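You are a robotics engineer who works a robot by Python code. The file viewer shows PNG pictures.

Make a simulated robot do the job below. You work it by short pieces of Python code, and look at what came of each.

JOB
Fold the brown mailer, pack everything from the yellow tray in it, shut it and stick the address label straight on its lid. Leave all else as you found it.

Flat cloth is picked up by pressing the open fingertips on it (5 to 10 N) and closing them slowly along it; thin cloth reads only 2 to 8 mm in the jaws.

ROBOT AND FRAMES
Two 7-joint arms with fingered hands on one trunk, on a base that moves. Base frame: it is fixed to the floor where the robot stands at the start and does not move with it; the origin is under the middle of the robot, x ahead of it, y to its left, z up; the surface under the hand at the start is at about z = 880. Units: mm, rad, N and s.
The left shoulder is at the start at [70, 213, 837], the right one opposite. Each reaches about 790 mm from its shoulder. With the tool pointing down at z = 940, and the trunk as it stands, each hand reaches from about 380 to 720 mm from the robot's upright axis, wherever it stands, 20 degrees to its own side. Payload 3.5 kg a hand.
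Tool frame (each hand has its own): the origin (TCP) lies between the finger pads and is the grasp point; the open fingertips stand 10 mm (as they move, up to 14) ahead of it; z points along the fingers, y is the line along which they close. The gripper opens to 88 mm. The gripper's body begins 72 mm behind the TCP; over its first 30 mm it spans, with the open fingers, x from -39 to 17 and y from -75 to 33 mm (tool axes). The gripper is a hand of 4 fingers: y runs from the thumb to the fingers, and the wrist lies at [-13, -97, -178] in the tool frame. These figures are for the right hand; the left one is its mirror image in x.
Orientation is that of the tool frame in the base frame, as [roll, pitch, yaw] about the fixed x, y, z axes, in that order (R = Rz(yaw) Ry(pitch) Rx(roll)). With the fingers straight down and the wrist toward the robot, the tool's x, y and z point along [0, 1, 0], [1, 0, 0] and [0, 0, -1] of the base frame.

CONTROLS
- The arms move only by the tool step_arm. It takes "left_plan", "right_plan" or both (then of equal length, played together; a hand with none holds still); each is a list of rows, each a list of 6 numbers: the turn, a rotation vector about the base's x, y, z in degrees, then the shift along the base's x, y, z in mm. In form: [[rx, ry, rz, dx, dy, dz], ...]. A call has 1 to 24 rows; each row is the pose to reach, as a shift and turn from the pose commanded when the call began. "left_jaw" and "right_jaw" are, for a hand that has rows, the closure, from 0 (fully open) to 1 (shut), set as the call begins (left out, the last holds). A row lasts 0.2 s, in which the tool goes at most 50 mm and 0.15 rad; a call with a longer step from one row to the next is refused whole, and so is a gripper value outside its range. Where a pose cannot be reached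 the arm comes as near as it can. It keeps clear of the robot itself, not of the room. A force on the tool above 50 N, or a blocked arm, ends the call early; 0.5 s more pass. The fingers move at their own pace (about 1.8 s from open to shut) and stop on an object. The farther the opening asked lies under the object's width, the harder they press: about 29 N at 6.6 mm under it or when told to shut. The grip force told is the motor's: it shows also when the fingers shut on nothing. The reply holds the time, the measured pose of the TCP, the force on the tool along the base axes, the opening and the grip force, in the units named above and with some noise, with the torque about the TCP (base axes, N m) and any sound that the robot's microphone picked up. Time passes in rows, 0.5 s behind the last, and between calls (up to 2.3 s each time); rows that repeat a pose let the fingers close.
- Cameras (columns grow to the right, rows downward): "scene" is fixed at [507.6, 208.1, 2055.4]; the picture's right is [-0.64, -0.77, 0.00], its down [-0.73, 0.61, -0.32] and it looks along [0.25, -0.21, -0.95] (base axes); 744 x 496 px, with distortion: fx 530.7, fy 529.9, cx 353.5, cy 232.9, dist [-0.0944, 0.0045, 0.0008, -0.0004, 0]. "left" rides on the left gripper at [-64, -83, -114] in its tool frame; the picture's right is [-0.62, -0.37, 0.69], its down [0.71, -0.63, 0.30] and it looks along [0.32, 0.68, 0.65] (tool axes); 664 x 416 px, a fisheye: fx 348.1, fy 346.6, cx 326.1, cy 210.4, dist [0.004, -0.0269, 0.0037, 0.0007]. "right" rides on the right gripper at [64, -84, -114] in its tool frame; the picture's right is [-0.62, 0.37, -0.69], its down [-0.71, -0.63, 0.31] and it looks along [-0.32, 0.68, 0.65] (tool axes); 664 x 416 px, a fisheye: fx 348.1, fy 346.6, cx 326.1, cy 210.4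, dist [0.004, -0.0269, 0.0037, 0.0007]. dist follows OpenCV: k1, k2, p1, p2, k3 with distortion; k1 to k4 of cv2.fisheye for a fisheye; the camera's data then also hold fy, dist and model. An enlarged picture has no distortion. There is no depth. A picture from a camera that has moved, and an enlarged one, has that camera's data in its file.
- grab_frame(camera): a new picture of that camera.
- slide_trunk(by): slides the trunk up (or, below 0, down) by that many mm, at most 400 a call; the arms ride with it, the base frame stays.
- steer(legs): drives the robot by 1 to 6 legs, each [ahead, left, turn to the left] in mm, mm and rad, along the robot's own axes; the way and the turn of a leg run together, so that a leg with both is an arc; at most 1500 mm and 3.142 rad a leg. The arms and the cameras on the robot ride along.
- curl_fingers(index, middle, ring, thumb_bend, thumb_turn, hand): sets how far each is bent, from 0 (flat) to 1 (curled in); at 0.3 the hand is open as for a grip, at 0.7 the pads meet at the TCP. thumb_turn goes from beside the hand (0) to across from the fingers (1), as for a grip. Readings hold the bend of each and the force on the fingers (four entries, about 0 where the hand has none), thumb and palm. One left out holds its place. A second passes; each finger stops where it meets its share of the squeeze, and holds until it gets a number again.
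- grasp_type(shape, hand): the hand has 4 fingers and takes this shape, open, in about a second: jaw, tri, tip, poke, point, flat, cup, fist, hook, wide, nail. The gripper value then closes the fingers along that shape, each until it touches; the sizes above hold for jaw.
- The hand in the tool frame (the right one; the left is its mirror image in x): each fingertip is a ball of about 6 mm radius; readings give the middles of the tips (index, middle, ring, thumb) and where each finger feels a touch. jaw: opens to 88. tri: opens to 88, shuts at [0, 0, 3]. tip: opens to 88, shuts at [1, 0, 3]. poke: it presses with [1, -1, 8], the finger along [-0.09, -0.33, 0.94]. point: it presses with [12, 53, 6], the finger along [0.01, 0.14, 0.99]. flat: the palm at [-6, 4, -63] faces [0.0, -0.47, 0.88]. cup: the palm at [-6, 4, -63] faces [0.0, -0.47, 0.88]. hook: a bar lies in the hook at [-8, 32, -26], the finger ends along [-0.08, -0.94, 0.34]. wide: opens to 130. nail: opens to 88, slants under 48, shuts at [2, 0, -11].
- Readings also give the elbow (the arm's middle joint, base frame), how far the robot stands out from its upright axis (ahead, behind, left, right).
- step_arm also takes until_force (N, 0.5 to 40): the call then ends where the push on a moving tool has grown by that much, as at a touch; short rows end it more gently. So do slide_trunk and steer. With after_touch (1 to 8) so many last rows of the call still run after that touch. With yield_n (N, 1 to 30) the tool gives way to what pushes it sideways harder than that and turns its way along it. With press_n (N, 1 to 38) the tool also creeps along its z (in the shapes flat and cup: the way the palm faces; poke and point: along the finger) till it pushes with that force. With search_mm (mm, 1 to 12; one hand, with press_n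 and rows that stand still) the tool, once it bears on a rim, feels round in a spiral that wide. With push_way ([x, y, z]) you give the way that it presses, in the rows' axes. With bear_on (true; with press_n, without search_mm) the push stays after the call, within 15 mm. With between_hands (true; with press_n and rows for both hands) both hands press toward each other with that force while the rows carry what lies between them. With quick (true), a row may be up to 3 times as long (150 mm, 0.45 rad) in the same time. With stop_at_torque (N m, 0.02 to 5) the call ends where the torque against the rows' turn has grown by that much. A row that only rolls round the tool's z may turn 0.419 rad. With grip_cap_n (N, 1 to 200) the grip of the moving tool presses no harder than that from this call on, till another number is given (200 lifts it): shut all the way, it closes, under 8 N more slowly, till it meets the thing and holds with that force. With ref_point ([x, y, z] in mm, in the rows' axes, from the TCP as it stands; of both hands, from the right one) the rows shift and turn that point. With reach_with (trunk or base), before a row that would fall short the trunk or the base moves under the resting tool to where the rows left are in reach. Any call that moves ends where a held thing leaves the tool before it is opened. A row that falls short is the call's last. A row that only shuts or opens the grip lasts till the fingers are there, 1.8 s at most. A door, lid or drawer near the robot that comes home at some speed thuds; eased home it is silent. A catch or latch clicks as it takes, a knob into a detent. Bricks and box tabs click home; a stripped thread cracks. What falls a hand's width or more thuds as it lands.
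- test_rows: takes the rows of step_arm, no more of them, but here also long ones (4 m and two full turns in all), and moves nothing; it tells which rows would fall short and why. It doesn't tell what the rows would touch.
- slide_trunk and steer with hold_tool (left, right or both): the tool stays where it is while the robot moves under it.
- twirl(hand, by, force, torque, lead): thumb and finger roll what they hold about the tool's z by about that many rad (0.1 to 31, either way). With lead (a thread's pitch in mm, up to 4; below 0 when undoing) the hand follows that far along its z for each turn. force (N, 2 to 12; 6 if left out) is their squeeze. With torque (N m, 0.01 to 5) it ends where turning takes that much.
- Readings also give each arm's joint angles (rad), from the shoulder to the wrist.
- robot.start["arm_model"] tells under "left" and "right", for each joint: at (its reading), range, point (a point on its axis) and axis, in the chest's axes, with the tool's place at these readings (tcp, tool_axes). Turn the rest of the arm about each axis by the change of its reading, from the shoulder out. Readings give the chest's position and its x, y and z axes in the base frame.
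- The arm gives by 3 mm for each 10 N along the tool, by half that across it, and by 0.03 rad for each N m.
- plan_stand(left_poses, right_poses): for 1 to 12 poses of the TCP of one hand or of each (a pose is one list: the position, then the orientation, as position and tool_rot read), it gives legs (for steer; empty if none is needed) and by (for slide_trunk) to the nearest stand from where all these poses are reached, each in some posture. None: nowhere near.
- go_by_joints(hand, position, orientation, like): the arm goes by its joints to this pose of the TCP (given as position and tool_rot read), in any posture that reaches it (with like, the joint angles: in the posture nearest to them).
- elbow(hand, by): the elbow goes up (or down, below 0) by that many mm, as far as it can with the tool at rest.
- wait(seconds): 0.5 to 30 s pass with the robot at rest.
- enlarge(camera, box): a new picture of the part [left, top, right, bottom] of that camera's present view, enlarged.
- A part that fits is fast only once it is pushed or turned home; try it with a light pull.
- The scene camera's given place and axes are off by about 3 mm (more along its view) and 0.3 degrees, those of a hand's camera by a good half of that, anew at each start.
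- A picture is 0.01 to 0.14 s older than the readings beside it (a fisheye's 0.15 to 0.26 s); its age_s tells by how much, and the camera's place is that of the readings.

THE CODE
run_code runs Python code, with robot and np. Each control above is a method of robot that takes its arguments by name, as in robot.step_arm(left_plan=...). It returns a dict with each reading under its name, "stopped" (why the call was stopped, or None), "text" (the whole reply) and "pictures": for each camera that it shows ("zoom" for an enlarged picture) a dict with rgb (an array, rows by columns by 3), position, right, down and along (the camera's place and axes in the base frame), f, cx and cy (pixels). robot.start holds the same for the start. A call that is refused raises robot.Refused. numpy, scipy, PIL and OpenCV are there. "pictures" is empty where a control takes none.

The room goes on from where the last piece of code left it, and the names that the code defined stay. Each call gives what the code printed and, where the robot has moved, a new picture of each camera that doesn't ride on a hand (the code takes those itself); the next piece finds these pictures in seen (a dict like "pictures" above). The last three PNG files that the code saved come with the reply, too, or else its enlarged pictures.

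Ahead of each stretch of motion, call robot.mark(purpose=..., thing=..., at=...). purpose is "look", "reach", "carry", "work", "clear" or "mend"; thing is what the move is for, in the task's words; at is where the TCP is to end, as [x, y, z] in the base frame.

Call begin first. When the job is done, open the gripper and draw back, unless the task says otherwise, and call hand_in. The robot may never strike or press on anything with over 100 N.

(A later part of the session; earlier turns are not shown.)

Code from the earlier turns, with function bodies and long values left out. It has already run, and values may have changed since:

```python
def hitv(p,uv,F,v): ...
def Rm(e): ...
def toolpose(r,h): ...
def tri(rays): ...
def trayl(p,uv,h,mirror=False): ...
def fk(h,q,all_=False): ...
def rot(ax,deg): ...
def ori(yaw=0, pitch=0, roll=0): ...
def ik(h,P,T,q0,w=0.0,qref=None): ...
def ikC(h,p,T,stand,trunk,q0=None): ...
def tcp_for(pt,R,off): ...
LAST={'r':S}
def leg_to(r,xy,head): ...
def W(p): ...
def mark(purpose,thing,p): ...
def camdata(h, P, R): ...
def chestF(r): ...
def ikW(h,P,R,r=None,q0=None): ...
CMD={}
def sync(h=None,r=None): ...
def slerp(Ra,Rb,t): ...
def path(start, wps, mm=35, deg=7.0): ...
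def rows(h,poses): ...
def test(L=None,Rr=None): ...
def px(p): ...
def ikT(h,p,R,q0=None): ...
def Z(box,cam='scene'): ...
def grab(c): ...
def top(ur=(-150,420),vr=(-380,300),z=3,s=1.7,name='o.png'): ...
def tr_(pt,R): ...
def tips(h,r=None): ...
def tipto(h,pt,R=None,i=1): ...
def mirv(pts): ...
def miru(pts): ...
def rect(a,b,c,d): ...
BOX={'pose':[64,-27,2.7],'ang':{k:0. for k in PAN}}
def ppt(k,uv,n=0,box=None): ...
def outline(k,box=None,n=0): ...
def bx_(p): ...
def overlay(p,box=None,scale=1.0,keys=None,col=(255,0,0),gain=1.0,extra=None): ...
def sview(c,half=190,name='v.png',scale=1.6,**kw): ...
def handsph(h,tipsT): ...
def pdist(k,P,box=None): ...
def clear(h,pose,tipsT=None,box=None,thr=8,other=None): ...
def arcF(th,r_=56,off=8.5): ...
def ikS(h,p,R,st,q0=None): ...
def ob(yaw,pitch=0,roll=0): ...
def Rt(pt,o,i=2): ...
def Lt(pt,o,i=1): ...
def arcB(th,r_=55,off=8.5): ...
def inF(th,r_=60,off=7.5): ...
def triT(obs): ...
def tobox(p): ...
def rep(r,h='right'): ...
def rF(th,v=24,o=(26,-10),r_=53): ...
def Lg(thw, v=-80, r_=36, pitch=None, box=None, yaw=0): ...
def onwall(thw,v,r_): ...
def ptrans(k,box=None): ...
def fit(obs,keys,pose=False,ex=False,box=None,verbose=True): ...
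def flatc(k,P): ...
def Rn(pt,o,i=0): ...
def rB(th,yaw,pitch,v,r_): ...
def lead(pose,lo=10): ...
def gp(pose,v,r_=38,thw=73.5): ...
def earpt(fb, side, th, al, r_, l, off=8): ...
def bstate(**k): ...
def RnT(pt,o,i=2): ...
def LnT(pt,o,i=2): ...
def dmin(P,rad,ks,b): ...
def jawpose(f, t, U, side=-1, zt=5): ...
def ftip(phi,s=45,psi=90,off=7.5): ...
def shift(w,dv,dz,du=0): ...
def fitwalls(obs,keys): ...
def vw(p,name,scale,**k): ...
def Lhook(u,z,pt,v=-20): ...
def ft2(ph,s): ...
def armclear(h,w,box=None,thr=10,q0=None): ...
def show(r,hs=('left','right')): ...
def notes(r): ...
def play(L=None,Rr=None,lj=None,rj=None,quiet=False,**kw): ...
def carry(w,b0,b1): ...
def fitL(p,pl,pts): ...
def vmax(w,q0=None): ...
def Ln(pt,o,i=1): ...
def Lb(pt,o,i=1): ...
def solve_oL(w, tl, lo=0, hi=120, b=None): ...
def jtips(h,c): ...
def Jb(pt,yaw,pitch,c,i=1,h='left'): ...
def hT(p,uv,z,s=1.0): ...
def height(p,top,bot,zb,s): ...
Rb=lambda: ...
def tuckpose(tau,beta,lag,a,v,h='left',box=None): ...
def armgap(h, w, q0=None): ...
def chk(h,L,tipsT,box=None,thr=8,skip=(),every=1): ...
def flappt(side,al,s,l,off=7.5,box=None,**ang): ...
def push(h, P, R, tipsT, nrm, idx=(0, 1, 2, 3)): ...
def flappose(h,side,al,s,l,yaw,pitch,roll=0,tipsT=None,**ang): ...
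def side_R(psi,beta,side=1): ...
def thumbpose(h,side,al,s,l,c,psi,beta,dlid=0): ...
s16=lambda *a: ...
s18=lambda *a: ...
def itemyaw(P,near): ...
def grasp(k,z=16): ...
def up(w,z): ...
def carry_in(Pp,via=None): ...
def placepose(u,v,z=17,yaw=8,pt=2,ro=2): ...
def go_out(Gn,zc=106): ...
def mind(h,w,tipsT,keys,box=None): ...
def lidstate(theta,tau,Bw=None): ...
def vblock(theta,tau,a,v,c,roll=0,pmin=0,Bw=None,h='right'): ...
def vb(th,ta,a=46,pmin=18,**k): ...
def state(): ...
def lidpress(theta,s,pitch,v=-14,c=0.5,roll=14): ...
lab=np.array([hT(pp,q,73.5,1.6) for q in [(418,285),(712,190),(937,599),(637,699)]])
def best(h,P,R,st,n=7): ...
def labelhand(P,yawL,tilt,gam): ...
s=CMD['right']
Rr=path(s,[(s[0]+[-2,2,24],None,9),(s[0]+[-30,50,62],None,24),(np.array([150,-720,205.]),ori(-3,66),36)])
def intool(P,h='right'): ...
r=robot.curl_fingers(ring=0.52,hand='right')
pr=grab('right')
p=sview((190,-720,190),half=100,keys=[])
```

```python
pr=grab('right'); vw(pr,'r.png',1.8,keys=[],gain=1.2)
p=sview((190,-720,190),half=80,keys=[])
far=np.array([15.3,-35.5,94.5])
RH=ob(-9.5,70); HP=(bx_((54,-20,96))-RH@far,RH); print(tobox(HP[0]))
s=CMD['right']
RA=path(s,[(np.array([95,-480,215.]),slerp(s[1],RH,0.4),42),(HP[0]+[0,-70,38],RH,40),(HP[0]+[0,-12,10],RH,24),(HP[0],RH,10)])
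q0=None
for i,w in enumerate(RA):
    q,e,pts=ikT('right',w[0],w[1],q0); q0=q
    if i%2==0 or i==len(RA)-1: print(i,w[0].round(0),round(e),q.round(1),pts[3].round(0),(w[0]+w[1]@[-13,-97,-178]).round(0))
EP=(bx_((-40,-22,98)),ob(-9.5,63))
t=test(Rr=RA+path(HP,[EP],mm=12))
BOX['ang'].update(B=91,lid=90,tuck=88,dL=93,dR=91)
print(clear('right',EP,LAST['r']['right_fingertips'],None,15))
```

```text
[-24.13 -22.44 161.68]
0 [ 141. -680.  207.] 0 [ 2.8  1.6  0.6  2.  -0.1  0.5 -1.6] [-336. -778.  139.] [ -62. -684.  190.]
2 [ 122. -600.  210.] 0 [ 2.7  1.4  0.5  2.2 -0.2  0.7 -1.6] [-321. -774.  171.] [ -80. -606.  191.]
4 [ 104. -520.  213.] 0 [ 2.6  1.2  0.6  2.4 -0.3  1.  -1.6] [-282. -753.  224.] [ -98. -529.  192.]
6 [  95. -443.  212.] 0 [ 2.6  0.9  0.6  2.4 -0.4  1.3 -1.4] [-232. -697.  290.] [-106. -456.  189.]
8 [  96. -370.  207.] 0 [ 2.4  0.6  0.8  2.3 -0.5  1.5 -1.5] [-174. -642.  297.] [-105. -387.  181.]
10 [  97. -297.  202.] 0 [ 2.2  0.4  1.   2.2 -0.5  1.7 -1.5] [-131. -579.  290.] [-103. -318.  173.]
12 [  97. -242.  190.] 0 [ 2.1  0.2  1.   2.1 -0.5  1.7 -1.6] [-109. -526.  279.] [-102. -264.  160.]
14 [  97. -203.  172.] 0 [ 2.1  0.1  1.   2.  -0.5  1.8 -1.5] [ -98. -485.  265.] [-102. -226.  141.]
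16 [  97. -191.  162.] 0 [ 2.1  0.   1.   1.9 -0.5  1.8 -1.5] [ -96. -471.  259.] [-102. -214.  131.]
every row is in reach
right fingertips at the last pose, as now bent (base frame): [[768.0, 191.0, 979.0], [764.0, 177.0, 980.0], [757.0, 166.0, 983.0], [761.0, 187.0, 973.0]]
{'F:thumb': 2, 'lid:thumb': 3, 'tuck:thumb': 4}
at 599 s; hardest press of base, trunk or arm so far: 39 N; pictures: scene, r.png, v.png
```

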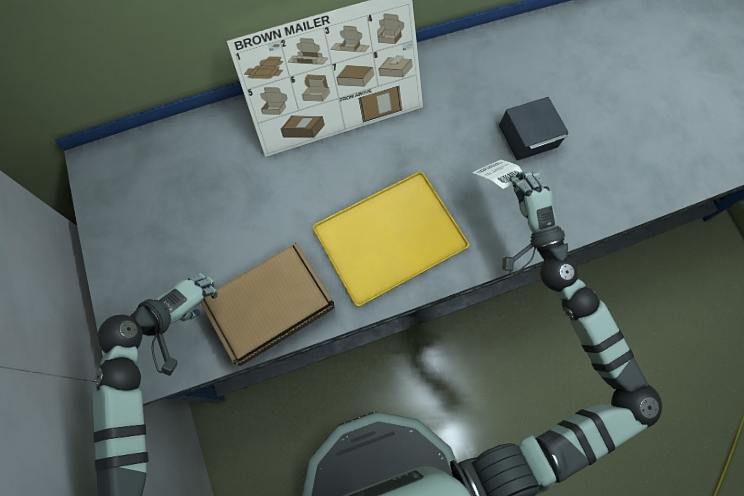

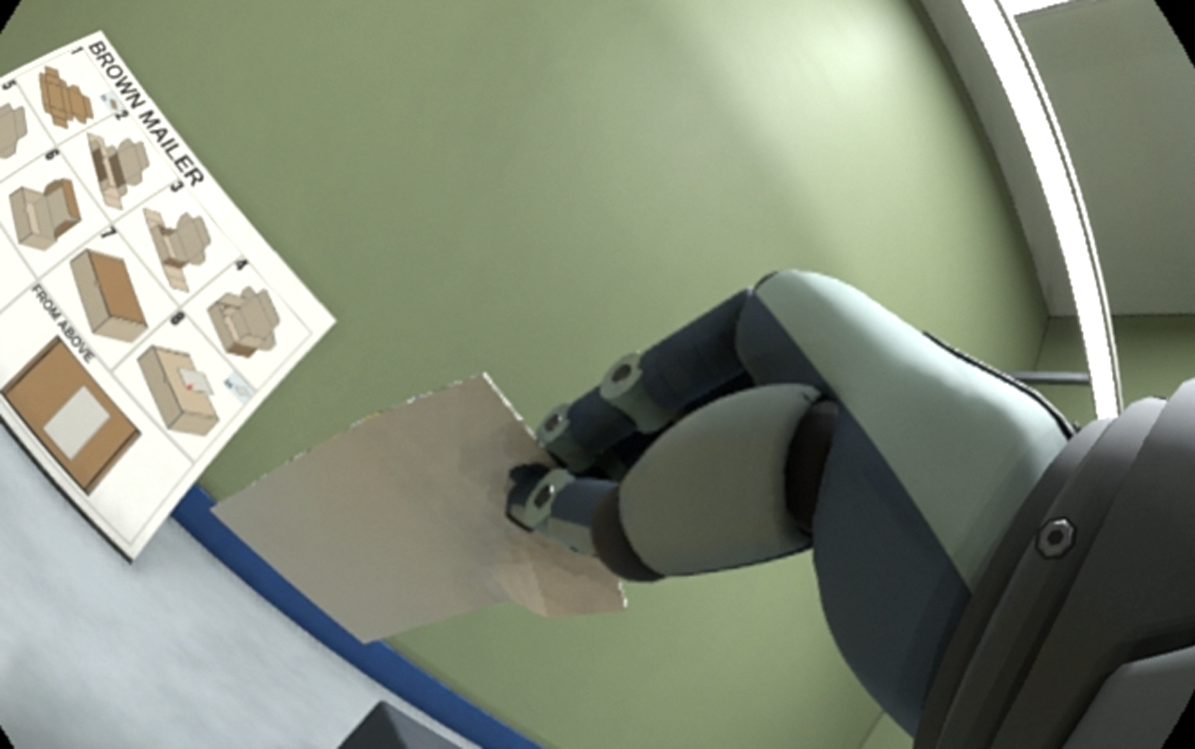

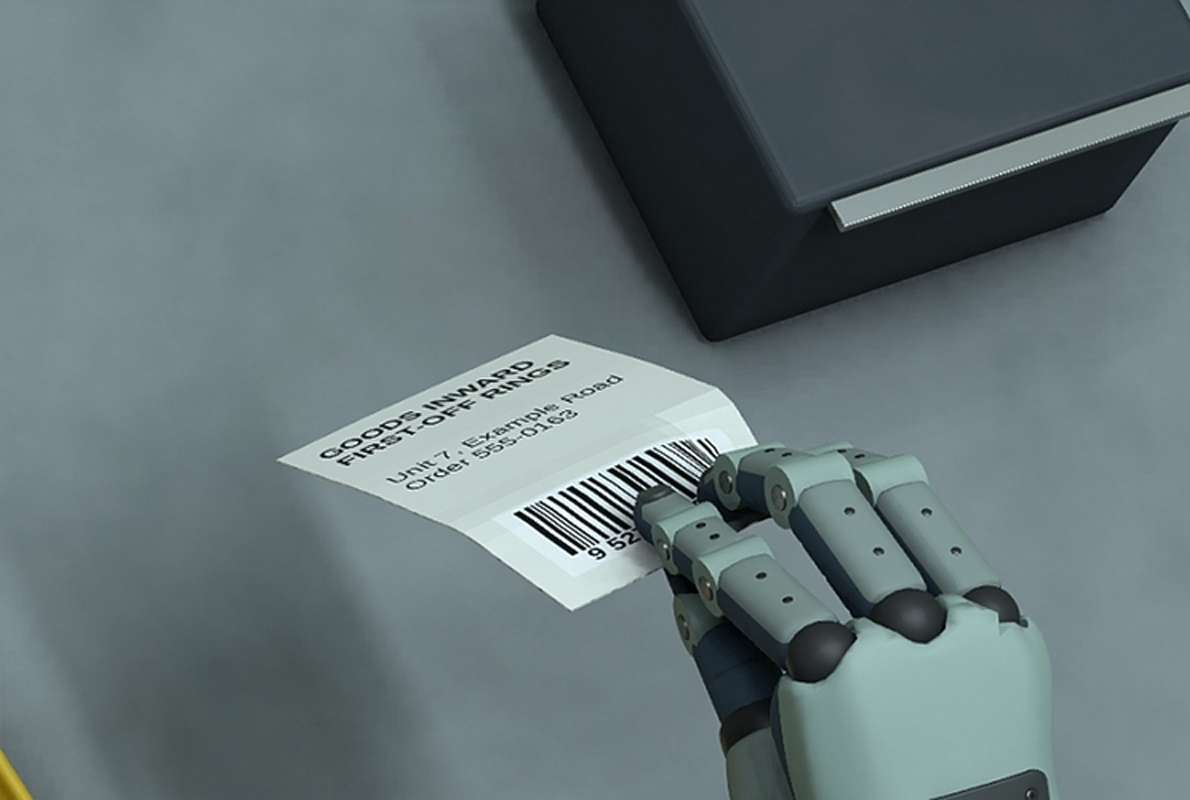

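```python
mark('carry','address label',HP[0])
r=play(Rr=RA); print(tips('right'),r['right_bend'])
tg=[bx_((57.5,18,78)),bx_((57.5,-58,78)),bx_((-56.5,-58,78)),bx_((-56.5,18,78))]
pr=grab('right'); vw(pr,'r.png',1.8,keys=['lid'],gain=1.2,extra=tg)
pl=grab('left'); vw(pl,'l.png',1.8,keys=['lid'],gain=1.0,extra=tg)
p=sview((115,-175,90),half=120,keys=['lid'],extra=tg)
```

```text
t 603.2 stopped None
  right T [  97.4 -190.7  162.3] y [0.34 0.02 0.94] z [ 0.94  0.05 -0.34] F [0.8 1.8 0.7] w 0.0 g 9.4 ff [6.0, 3.2, 0.1, 0.0, 9.7, 0.0] elbow [ -95. -482.  252.]
  > right_touch: [[6.1, -1.0, 3.7], [-8.7, -0.2, 3.6], -, [0.1, -1.1, 2.7]]
[[ 100.3 -184.8  163.2]
 [ 101.3 -200.2  165. ]
 [ 100.1 -212.9  168.3]
 [  97.7 -190.4  156.9]] [0.7, 0.71, 0.7, 0.7, 1.0]
at 603 s; hardest press of base, trunk or arm so far: 39 N; pictures: scene, r.png, l.png, v.png
```

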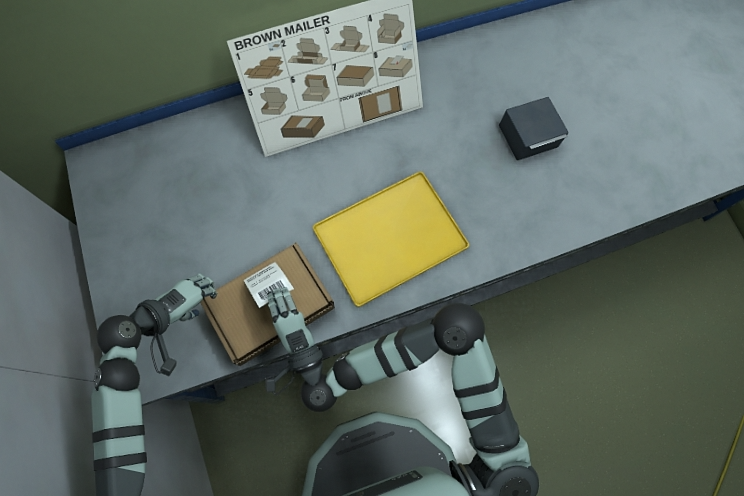

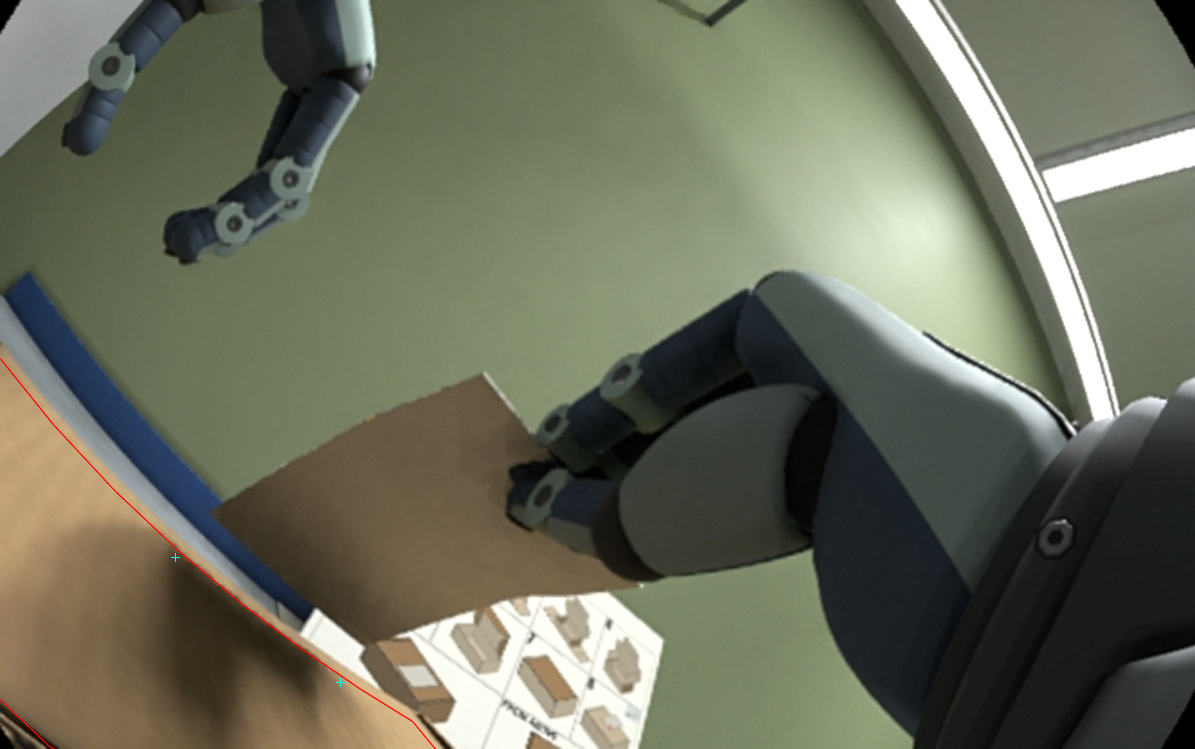

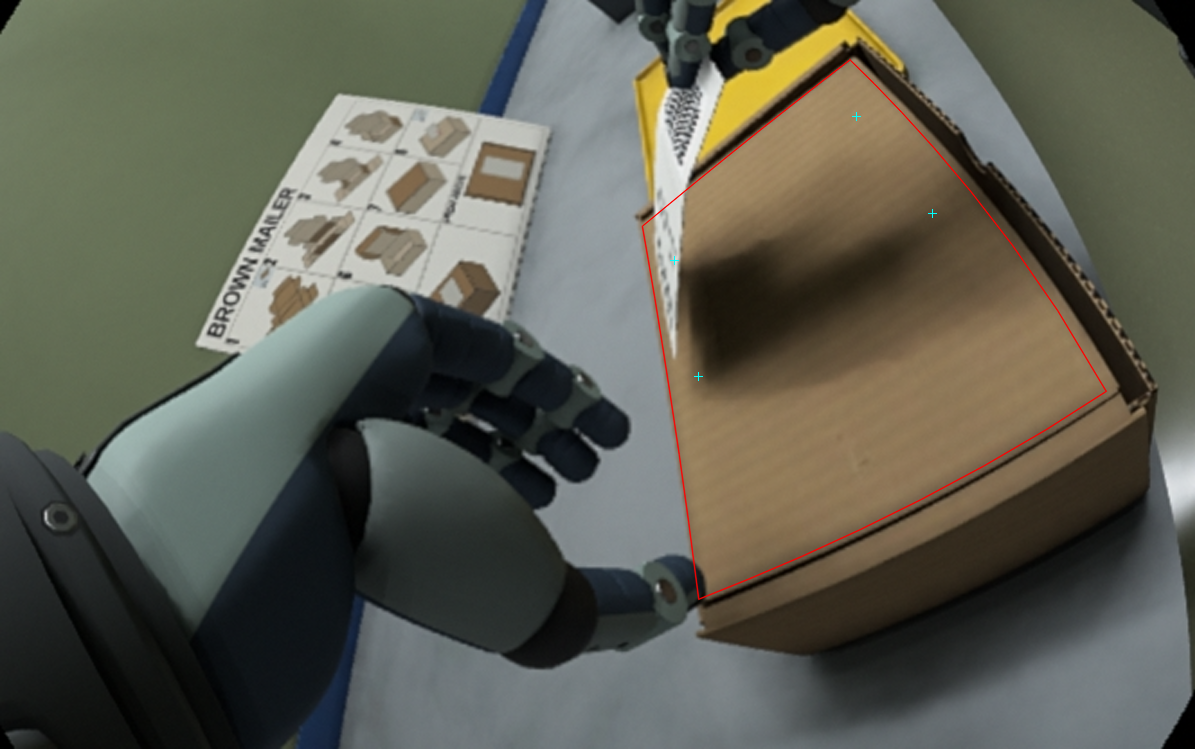

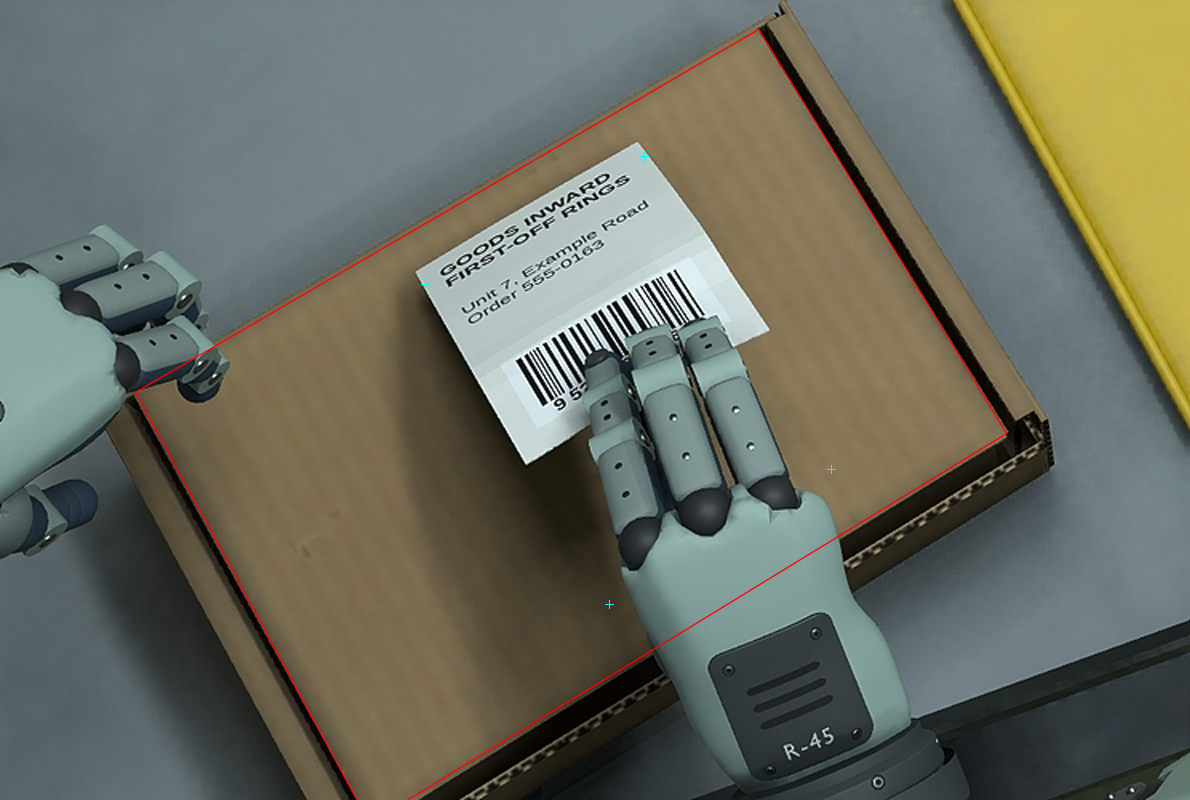

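```python
C={}
for nm,a,b in [('FL',(415,271),(213,512)),('FR',(639,141),(366,643)),('NL',(525,464),(485,373)),('NR',(769,329),(642,586))]:
    P,e=triT([(p,s16(*a)),(pr,s18(*b))]); C[nm]=tobox(P); print(nm,C[nm].round(1),e)
print(tobox(triT([(p,s16(415,271)),(pl,s18(674,357))])[0]).round(1))
for a,b in (('FL','FR'),('NL','NR')): d=C[a]-C[b]; print(a,b,np.degrees(np.arctan2(-d[0],d[1])).round(1),np.linalg.norm(d).round(1))
for a,b in (('FL','NL'),('FR','NR')): d=C[a]-C[b]; print(a,b,np.degrees(np.arctan2(d[1],d[0])).round(1),np.linalg.norm(d).round(1))
print(tobox(tips('right')[3]),tobox(CMD['right'][0]))
print('lid corners',[tobox(hT(p,q,z,1.6)).round(1) for q,z in [((757,27),77),((1008,441),75)]])
```

```text
FL [56.7 18.2 98.4] [0.4 0.4]
FR [ 57.7 -57.2  96.3] [1.5 1.5]
NL [-29.6  14.9 169. ] [0.7 0.7]
NR [-30.4 -60.8 163. ] [0.9 0.9]
[57.  17.7 95. ]
FL FR 0.8 75.5
NL NR -0.6 75.9
FL NL 2.2 111.5
FR NR 2.3 110.6
[-23.61 -21.95 156.9 ] [-24.13 -22.44 161.68]
lid corners [array([  75.8, -107.9,   77. ]), array([ -76.3, -107.1,   75. ])]
at 603 s; hardest press of base, trunk or arm so far: 39 N; pictures: none, as the robot has not moved
```

```python
def LP(u,z,pt,v=-19.5): return (bx_((u,v,z)),Rb()@rot('u',-3)@Rb().T@ob(-9.8,pt))
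S=[LP(-24,150,70),LP(-25,142,70),LP(-31,133,70),LP(-36.5,123,69),LP(-41.5,110,66)]
Rr=path(CMD['right'],[(w[0],w[1],7) for w in S]); print(len(Rr))
mark('carry','address label onto the lid',S[-1][0])
r=play(Rr=Rr); print(tips('right'))
pr=grab('right'); vw(pr,'r.png',1.8,keys=['lid'],gain=1.2,extra=tg)
pl=grab('left'); vw(pl,'l.png',1.8,keys=['lid'],gain=1.0,extra=tg)
p=sview((115,-175,90),half=120,keys=['lid'],extra=tg)
```

```text
10
   dev right [ 1.8 -1.5  0.9]
t 605.6 stopped None
  right T [  81.5 -193.3  110.9] y [0.4  0.06 0.91] z [ 0.92  0.02 -0.4 ] F [ 0.3 -0.4  0.1] w 0.0 g 9.8 ff [6.0, 3.3, 0.0, 0.0, 9.7, 0.0] elbow [ -85. -468.  239.]
  > right_touch: [[6.6, -1.1, 3.2], [-9.2, 0.5, 2.8], -, [-0.6, -1.4, 3.1]]
[[  84.5 -187.5  111.3]
 [  85.5 -202.7  113.9]
 [  84.3 -215.2  118. ]
 [  81.5 -193.4  105.5]]
at 606 s; hardest press of base, trunk or arm so far: 39 N; pictures: scene, r.png, l.png, v.png
```

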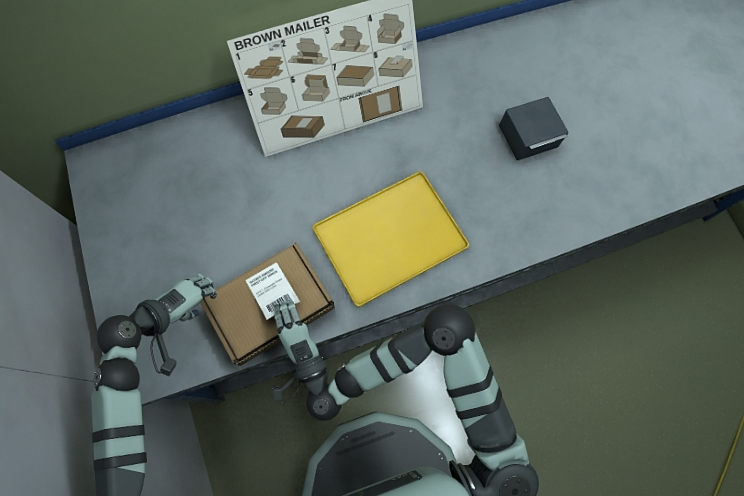

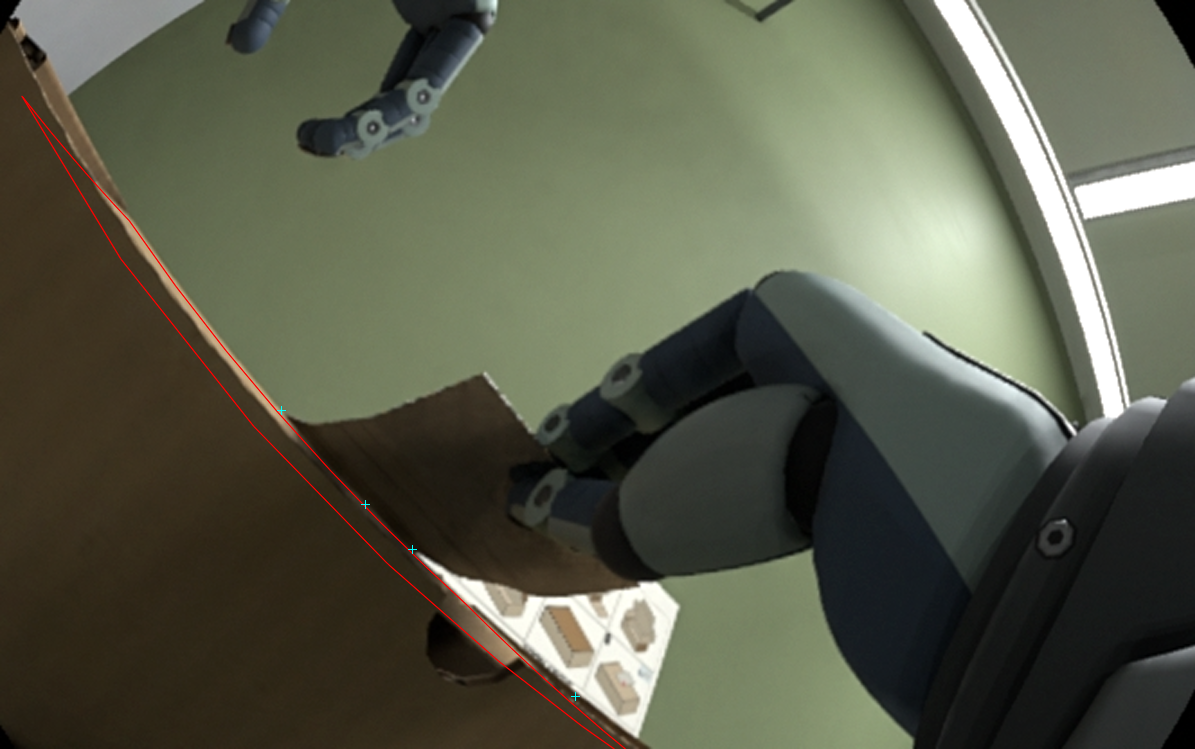

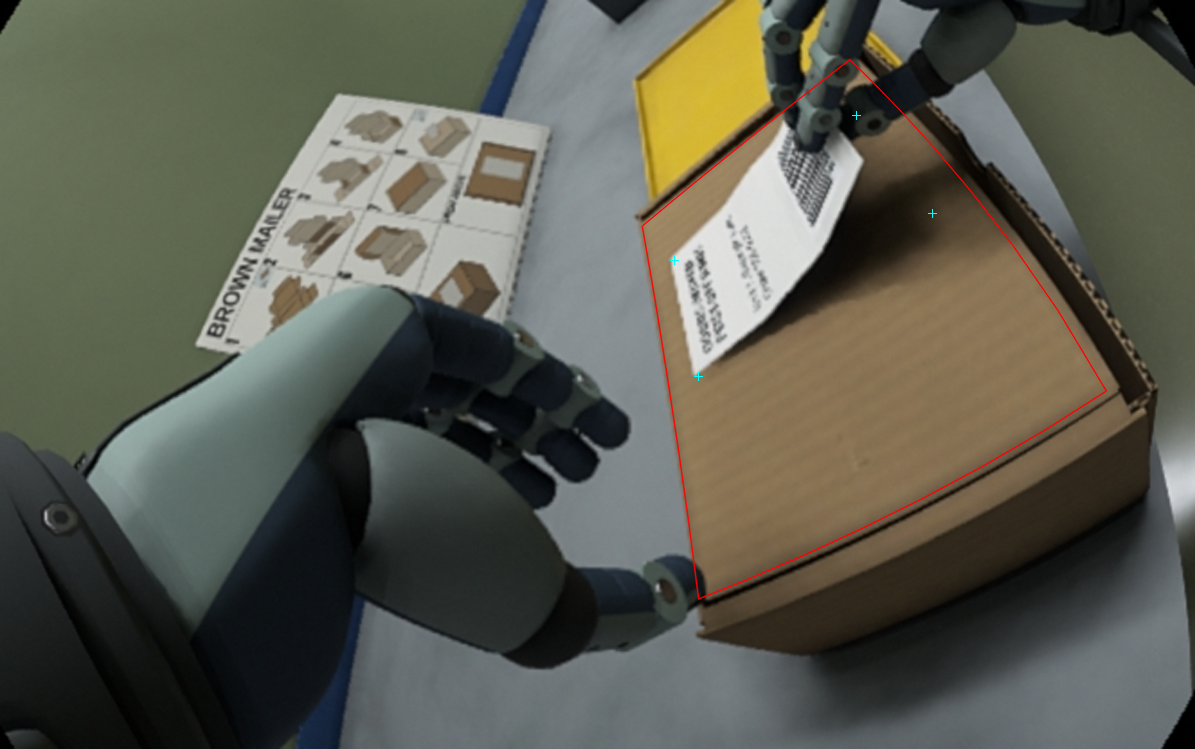

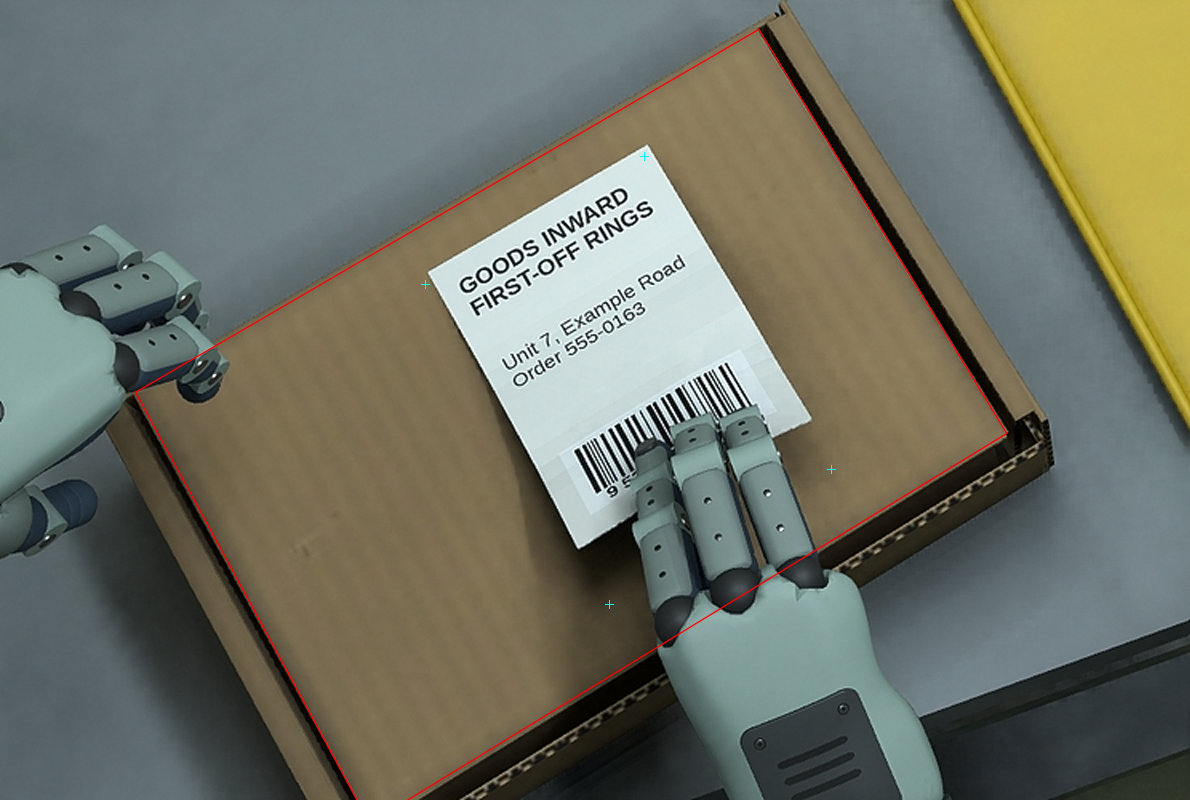

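```python
E1=LP(-48.5,100,63,-18.5)
Rr=path(CMD['right'],[(E1[0],E1[1],4)])
def Lp(u,v,z,yaw=-84,pt=-8,c=0.6):
    R=ob(yaw,pt); return (bx_((u,v,z))-R@jtips('left',c)[1],R)
Lh=Lp(38,4,112)
L=path(CMD['left'],[(Lh[0],Lh[1],22)]); print(len(L),len(Rr))
chk('left',L[-2:],jtips('left',0.6),thr=25)
mark('carry','address label onto the lid',E1[0])
r=play(L=L,Rr=Rr); print(tips('right')); print([tobox(t).round(0) for t in tips('left')])
pl=grab('left'); vw(pl,'l.png',1.8,keys=['lid'],gain=1.0,extra=tg)
p=sview((115,-175,90),half=120,keys=['lid'],extra=tg)
```

```text
4 4
0 [ 30.  46. 126.] e 0 vmax 39 gap 237 {} {}
1 [ 27.  26. 118.] e 0 vmax 11 gap 220 {} {}
   dev left [ 1.3 -2.  -2.6]
   dev right [ 1.8 -2.4  0.7]
t 607.5 stopped None
  left T [ 138.  -134.9  115.7] y [ 0.31 -0.94 -0.13] z [-0.04  0.13 -0.99] F [ 0.4  0.3 -0.8] w 34.5 g 0.1 ff [0.1, 0.1, 0.0, 0.0, 0.1, 0.0] elbow [-160.   13.  340.]
  right T [  74.4 -194.8  100.7] y [0.45 0.07 0.89] z [ 0.89  0.02 -0.45] F [ 0.8 -0.9 -0.6] w 0.0 g 9.2 ff [6.4, 3.4, 0.0, 0.1, 9.3, 0.0] elbow [ -83. -472.  228.]
  > right_touch: [[6.4, -1.2, 3.9], [-8.8, 0.5, 2.9], -, [0.8, -1.2, 2.9]]
[[  79.3 -187.7  100.7]
 [  78.5 -204.2  103.5]
 [  77.6 -216.6  107.8]
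 [  74.1 -194.9   95.3]]
[array([ 25.,   1., 109.]), array([ 39.,   2., 110.]), array([ 53.,   3., 112.]), array([ 26.,  48., 117.])]
at 608 s; hardest press of base, trunk or arm so far: 39 N; pictures: scene, l.png, v.png
```

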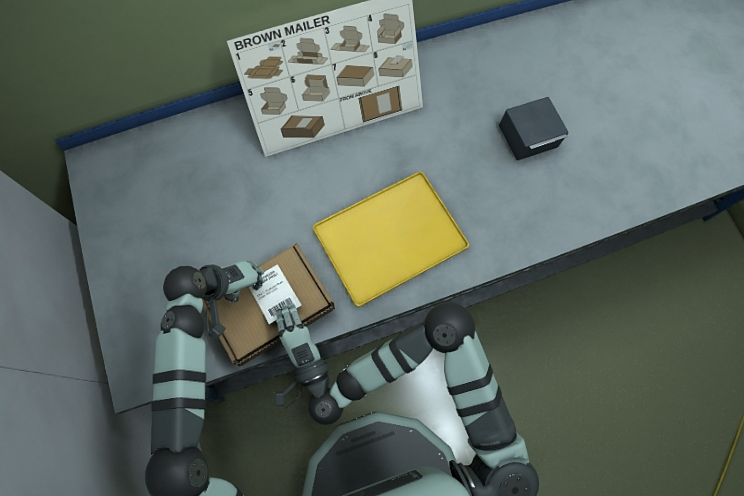

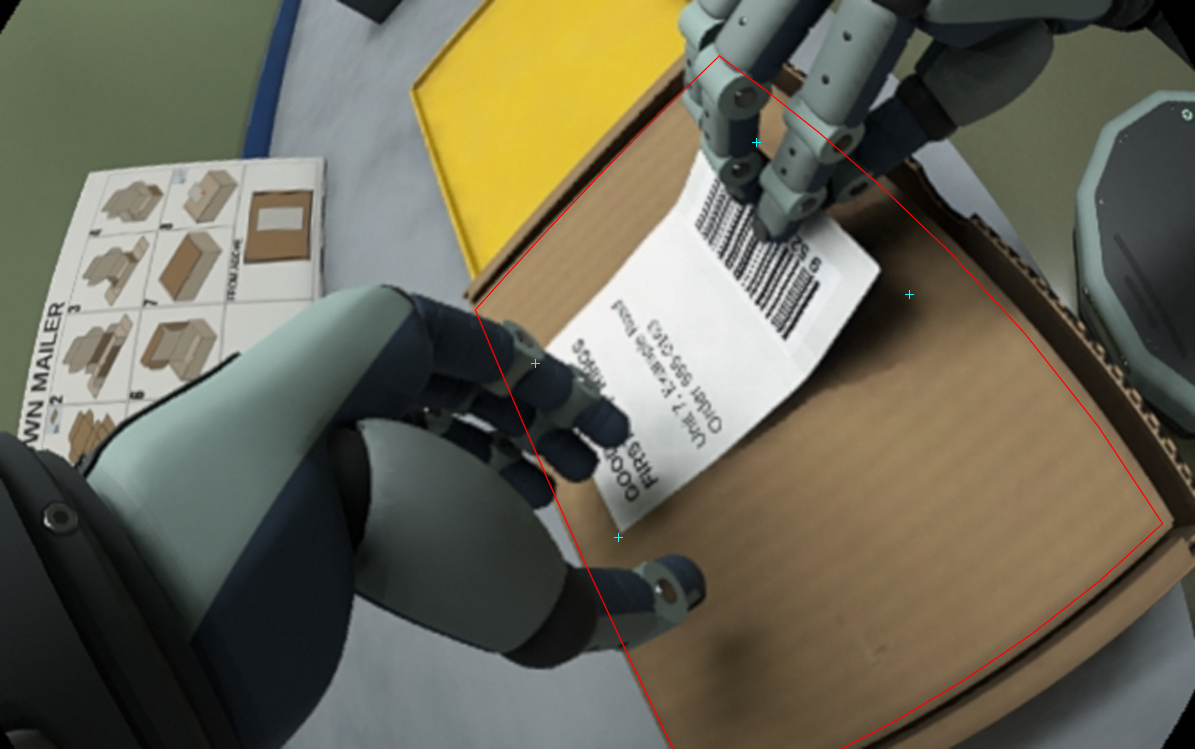

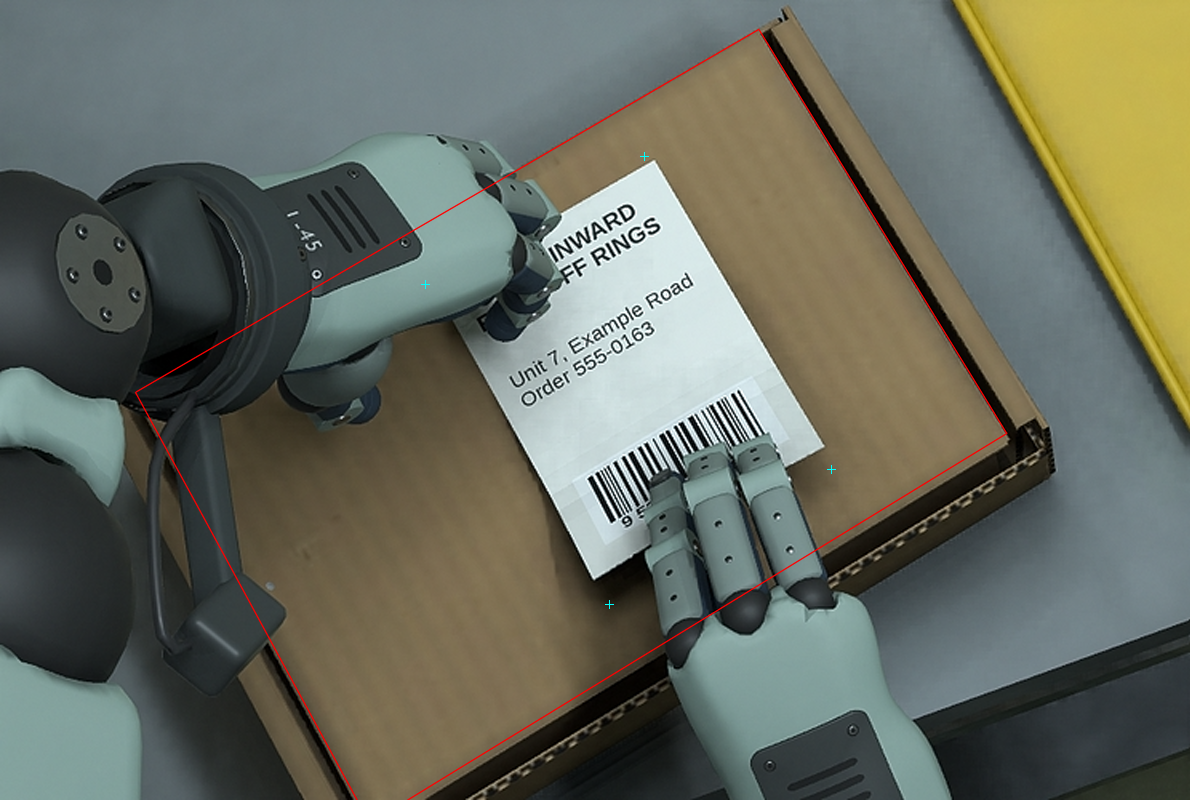

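```python
def Lp(u,v,z,yaw=-88,pt=-10,c=0.6,tilt=5):
    R=Rb()@rot('v',tilt)@Rb().T@ob(yaw,pt); return (bx_((u,v,z))-R@jtips('left',c)[1],R)
D1=Lp(35,-20,88)
print([tobox(D1[0]+D1[1]@t).round(1) for t in jtips('left',0.6)])
mark('work','address label (press it on)',D1[0])
r=play(L=path(CMD['left'],[(Lp(35,-18,98)[0],D1[1],16),(D1[0],D1[1],6)]),quiet=True)
r=play(L=[D1]*4,press_n=7,push_way=[0,0,-1],bear_on=True); print([tobox(t).round(1) for t in tips('left')])
s=CMD['right']
Rr=[s,s]+path(s,[(s[0]+Rb()@[-16,0,3],None,6),(s[0]+Rb()@[-45,-12,22],None,18)])
mark('clear','address label',Rr[-1][0])
r=play(Rr=Rr,rj=0.84); print(tips('right'))
pl=grab('left'); vw(pl,'l.png',1.8,keys=[],gain=1.0)
pr=grab('right'); vw(pr,'r.png',1.8,keys=[],gain=1.2)
p=sview((115,-175,90),half=120,keys=['lid'],extra=tg)
```

```text
[array([ 21.1, -20.2,  89.7]), array([ 35., -20.,  88.]), array([ 49.2, -20. ,  89.7]), array([25.2, 26.6, 98. ])]
t 610.0 stopped None
  left T [ 141.5 -157.2   91.2] y [ 0.23 -0.96 -0.17] z [-0.12  0.14 -0.98] F [-0.1 -1.   6.2] w 36.1 g 0.1 ff [0.0, 5.6, 0.8, 0.1, 0.1, 0.0] elbow [-135.   -9.  316.]
  > left_touch: [-, [13.0, 21.4, 9.2], [26.1, 24.5, 6.8], -]
  > right_touch: [[6.0, -0.3, 2.5], [-9.0, 0.6, 3.7], -, [0.7, -1.4, 2.6]]
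[array([ 21.4, -20.7,  85.7]), array([ 36.2, -19.9,  84.5]), array([ 49.9, -21. ,  85.1]), array([26.6, 25.7, 93.5])]
   dev right [2.4 0.2 0.8]
t 613.9 stopped None
  right T [  33.6 -213.4  122.8] y [0.44 0.07 0.89] z [ 0.89  0.02 -0.45] F [0.7 0.5 1. ] w 15.9 g 0.0 ff [0.0, 0.0, 0.0, 0.0, 0.0, 0.0] elbow [ -91. -487.  242.]
  > left_touch: [-, [11.9, 21.8, 9.8], -, -]
[[  42.9 -206.4  133.5]
 [  42.7 -221.2  133.5]
 [  41.1 -235.8  136.5]
 [  29.3 -214.1  108.7]]
at 614 s; hardest press of base, trunk or arm so far: 39 N; pictures: scene, l.png, r.png, v.png
```

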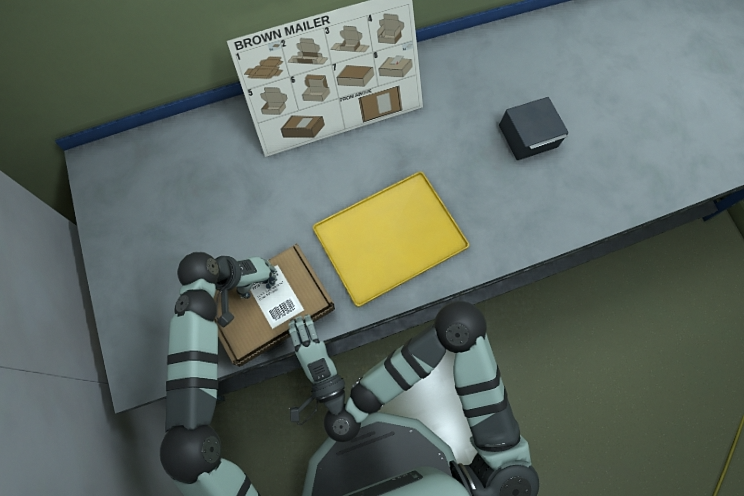

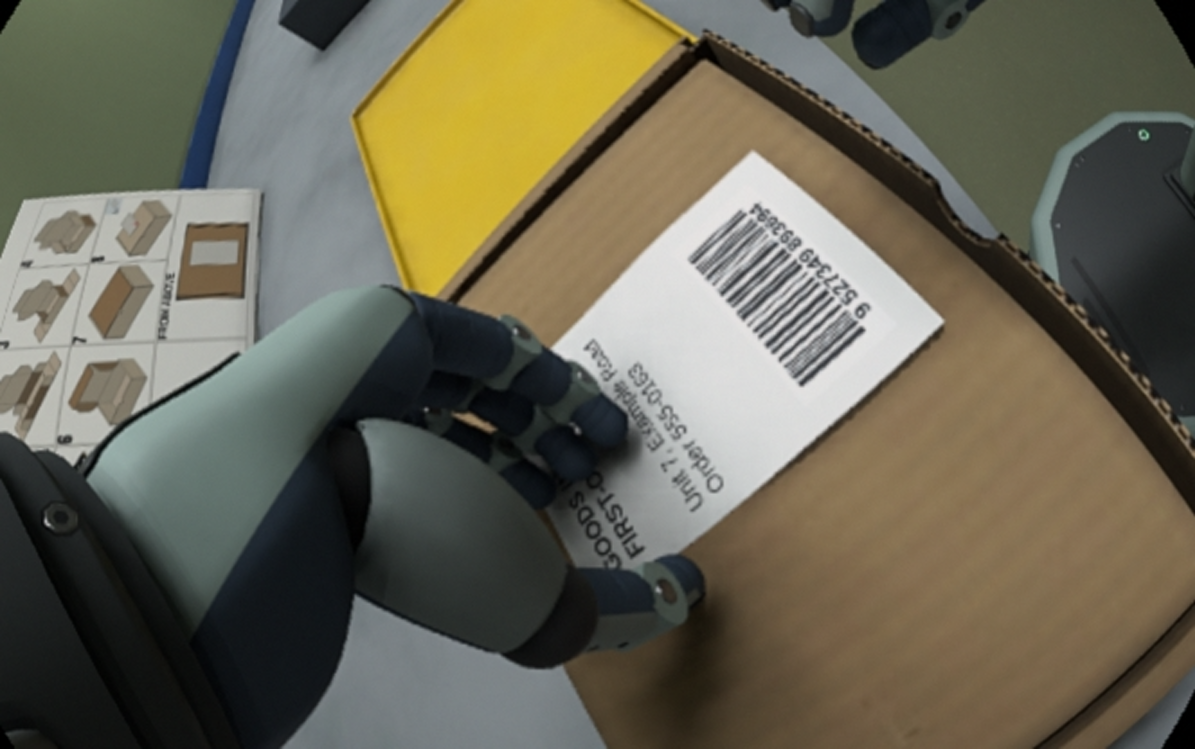

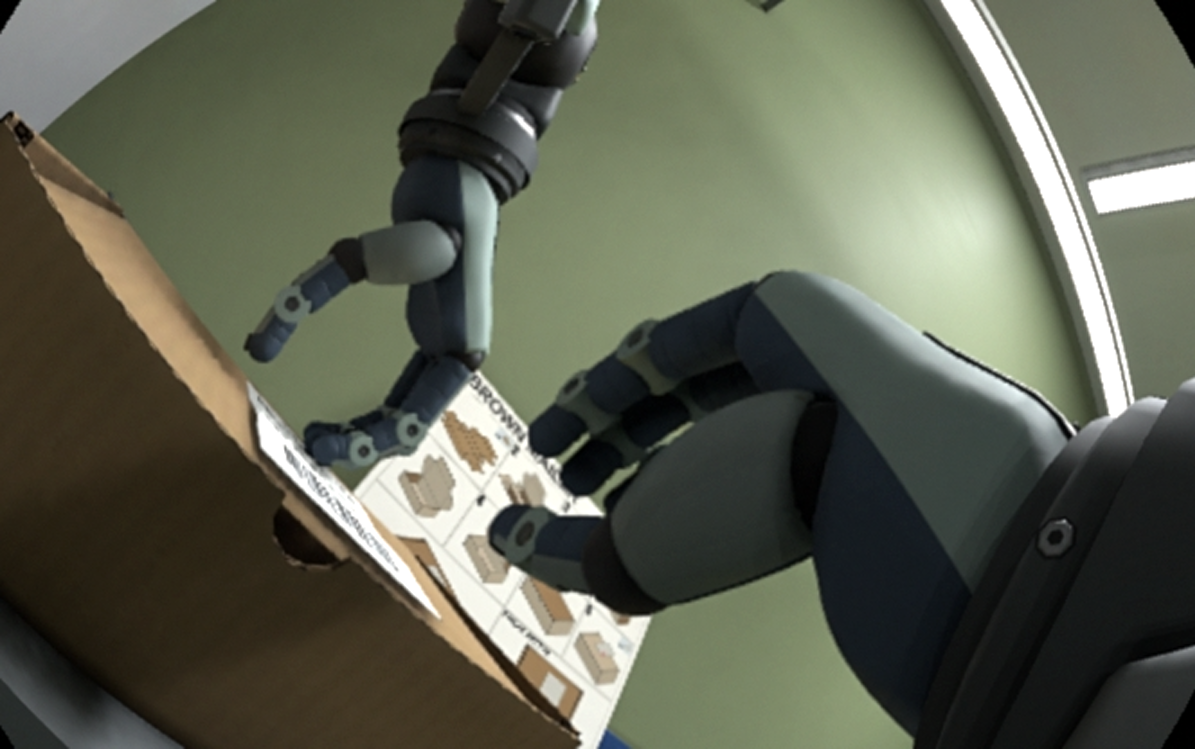

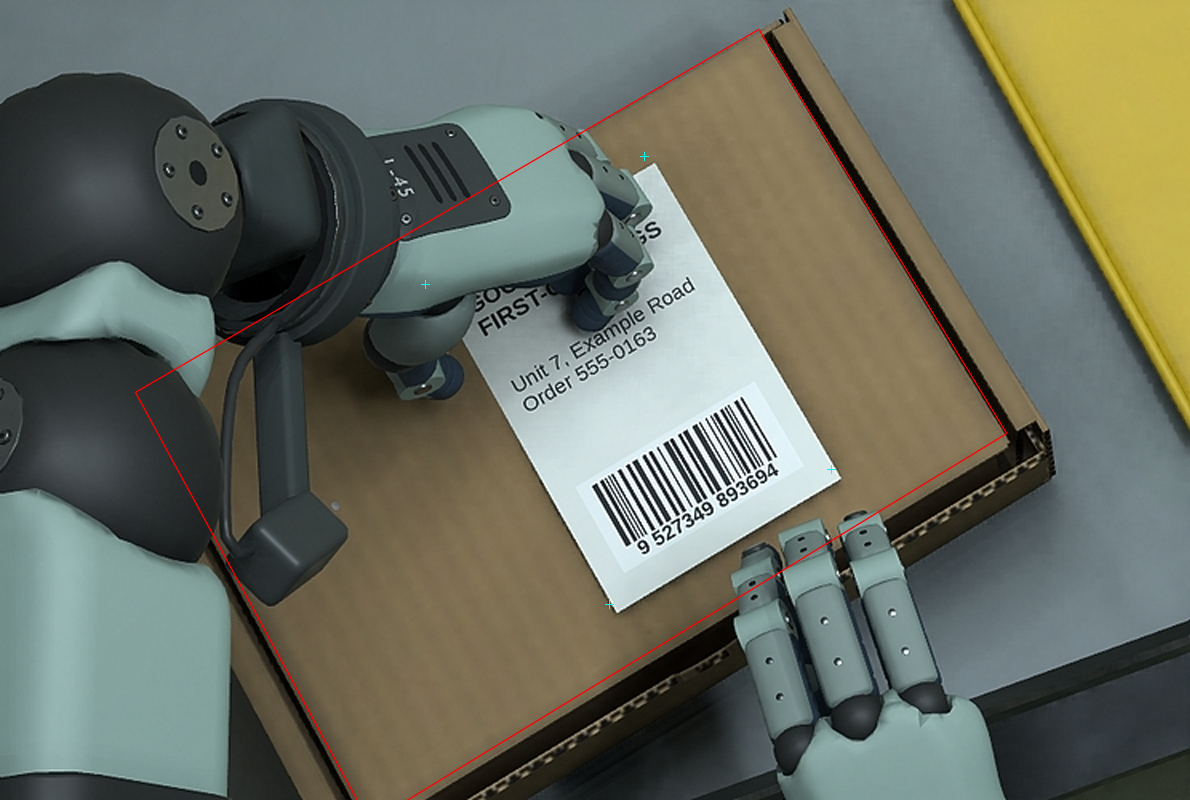

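```python
p=sview(bx_((0,0,78)),130,keys=[])
pr=grab('right'); vw(pr,'r.png',1.8,keys=[])
pl=grab('left'); vw(pl,'l.png',1.8,keys=[])
r=LAST['r']; print(r['text'])
```

```text
clock: 613.9
left_position: [830.3, 202.9, 971.7]
left_tool_rot: [-2.976, 0.08, -0.101]
left_ft_force: [1.5, 0.5, 6.2]
left_still pressing with: 7
left_wrist_torque: [-0.12, -0.06, 0.07]
left_gripper_width: 36.4
left_grasp_force: 0.1
left_shape: jaw
left_bend: [0.54, 0.54, 0.54, 0.53, 1.0]
left_finger forces: [0.1, 6.9, 0.0, 0.0, 0.1, 0.0]
left_fingertips: [[-5.5, 24.0, 3.2], [9.0, 24.8, 3.6], [23.3, 23.4, 0.3], [1.1, -24.5, 1.7]]
left_touch: [-, [11.9, 21.8, 9.8], -, -]
left_joint angles: [2.332, 0.211, 0.503, 1.087, 0.096, -1.199, -1.201]
left_elbow: [620.7, 435.8, 1195.9]
right_position: [708.7, 186.0, 1002.3]
right_tool_rot: [2.035, 0.055, 1.264]
right_ft_force: [0.8, 0.2, 1.0]
right_wrist_torque: [-0.01, 0.0, -0.02]
right_gripper_width: 15.9
right_grasp_force: 0.0
right_shape: jaw
right_bend: [0.63, 0.64, 0.64, 0.62, 1.0]
right_finger forces: [0.0, 0.0, 0.0, 0.0, 0.0, 0.0]
right_fingertips: [[6.0, 14.2, 3.6], [-8.8, 13.0, 3.2], [-23.4, 14.0, 0.2], [0.3, -14.6, 2.4]]
right_joint angles: [1.993, 0.101, 1.131, 2.218, -0.361, 1.998, -1.494]
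right_elbow: [497.3, -27.7, 1121.9]
right joints allow a turn about the tool's z of: [0.0, -0.524]
trunk travel left (down, up): [-577.0, 263.0]
robot x, y, heading: [248.7, 292.9, -0.356]
stands out: [627.0, 265.0, 333.0, 292.0]
chest position: [253.6, 293.2, 1014.7]
chest axes: [[0.9377, -0.3475, -0.0027], [0.3475, 0.9377, -0.0007], [0.0028, -0.0003, 1.0]]
hardest press of base, trunk or arm so far: 39 N
stops so far: 4
at 614 s; hardest press of base, trunk or arm so far: 39 N; pictures: v.png, r.png, l.png
```

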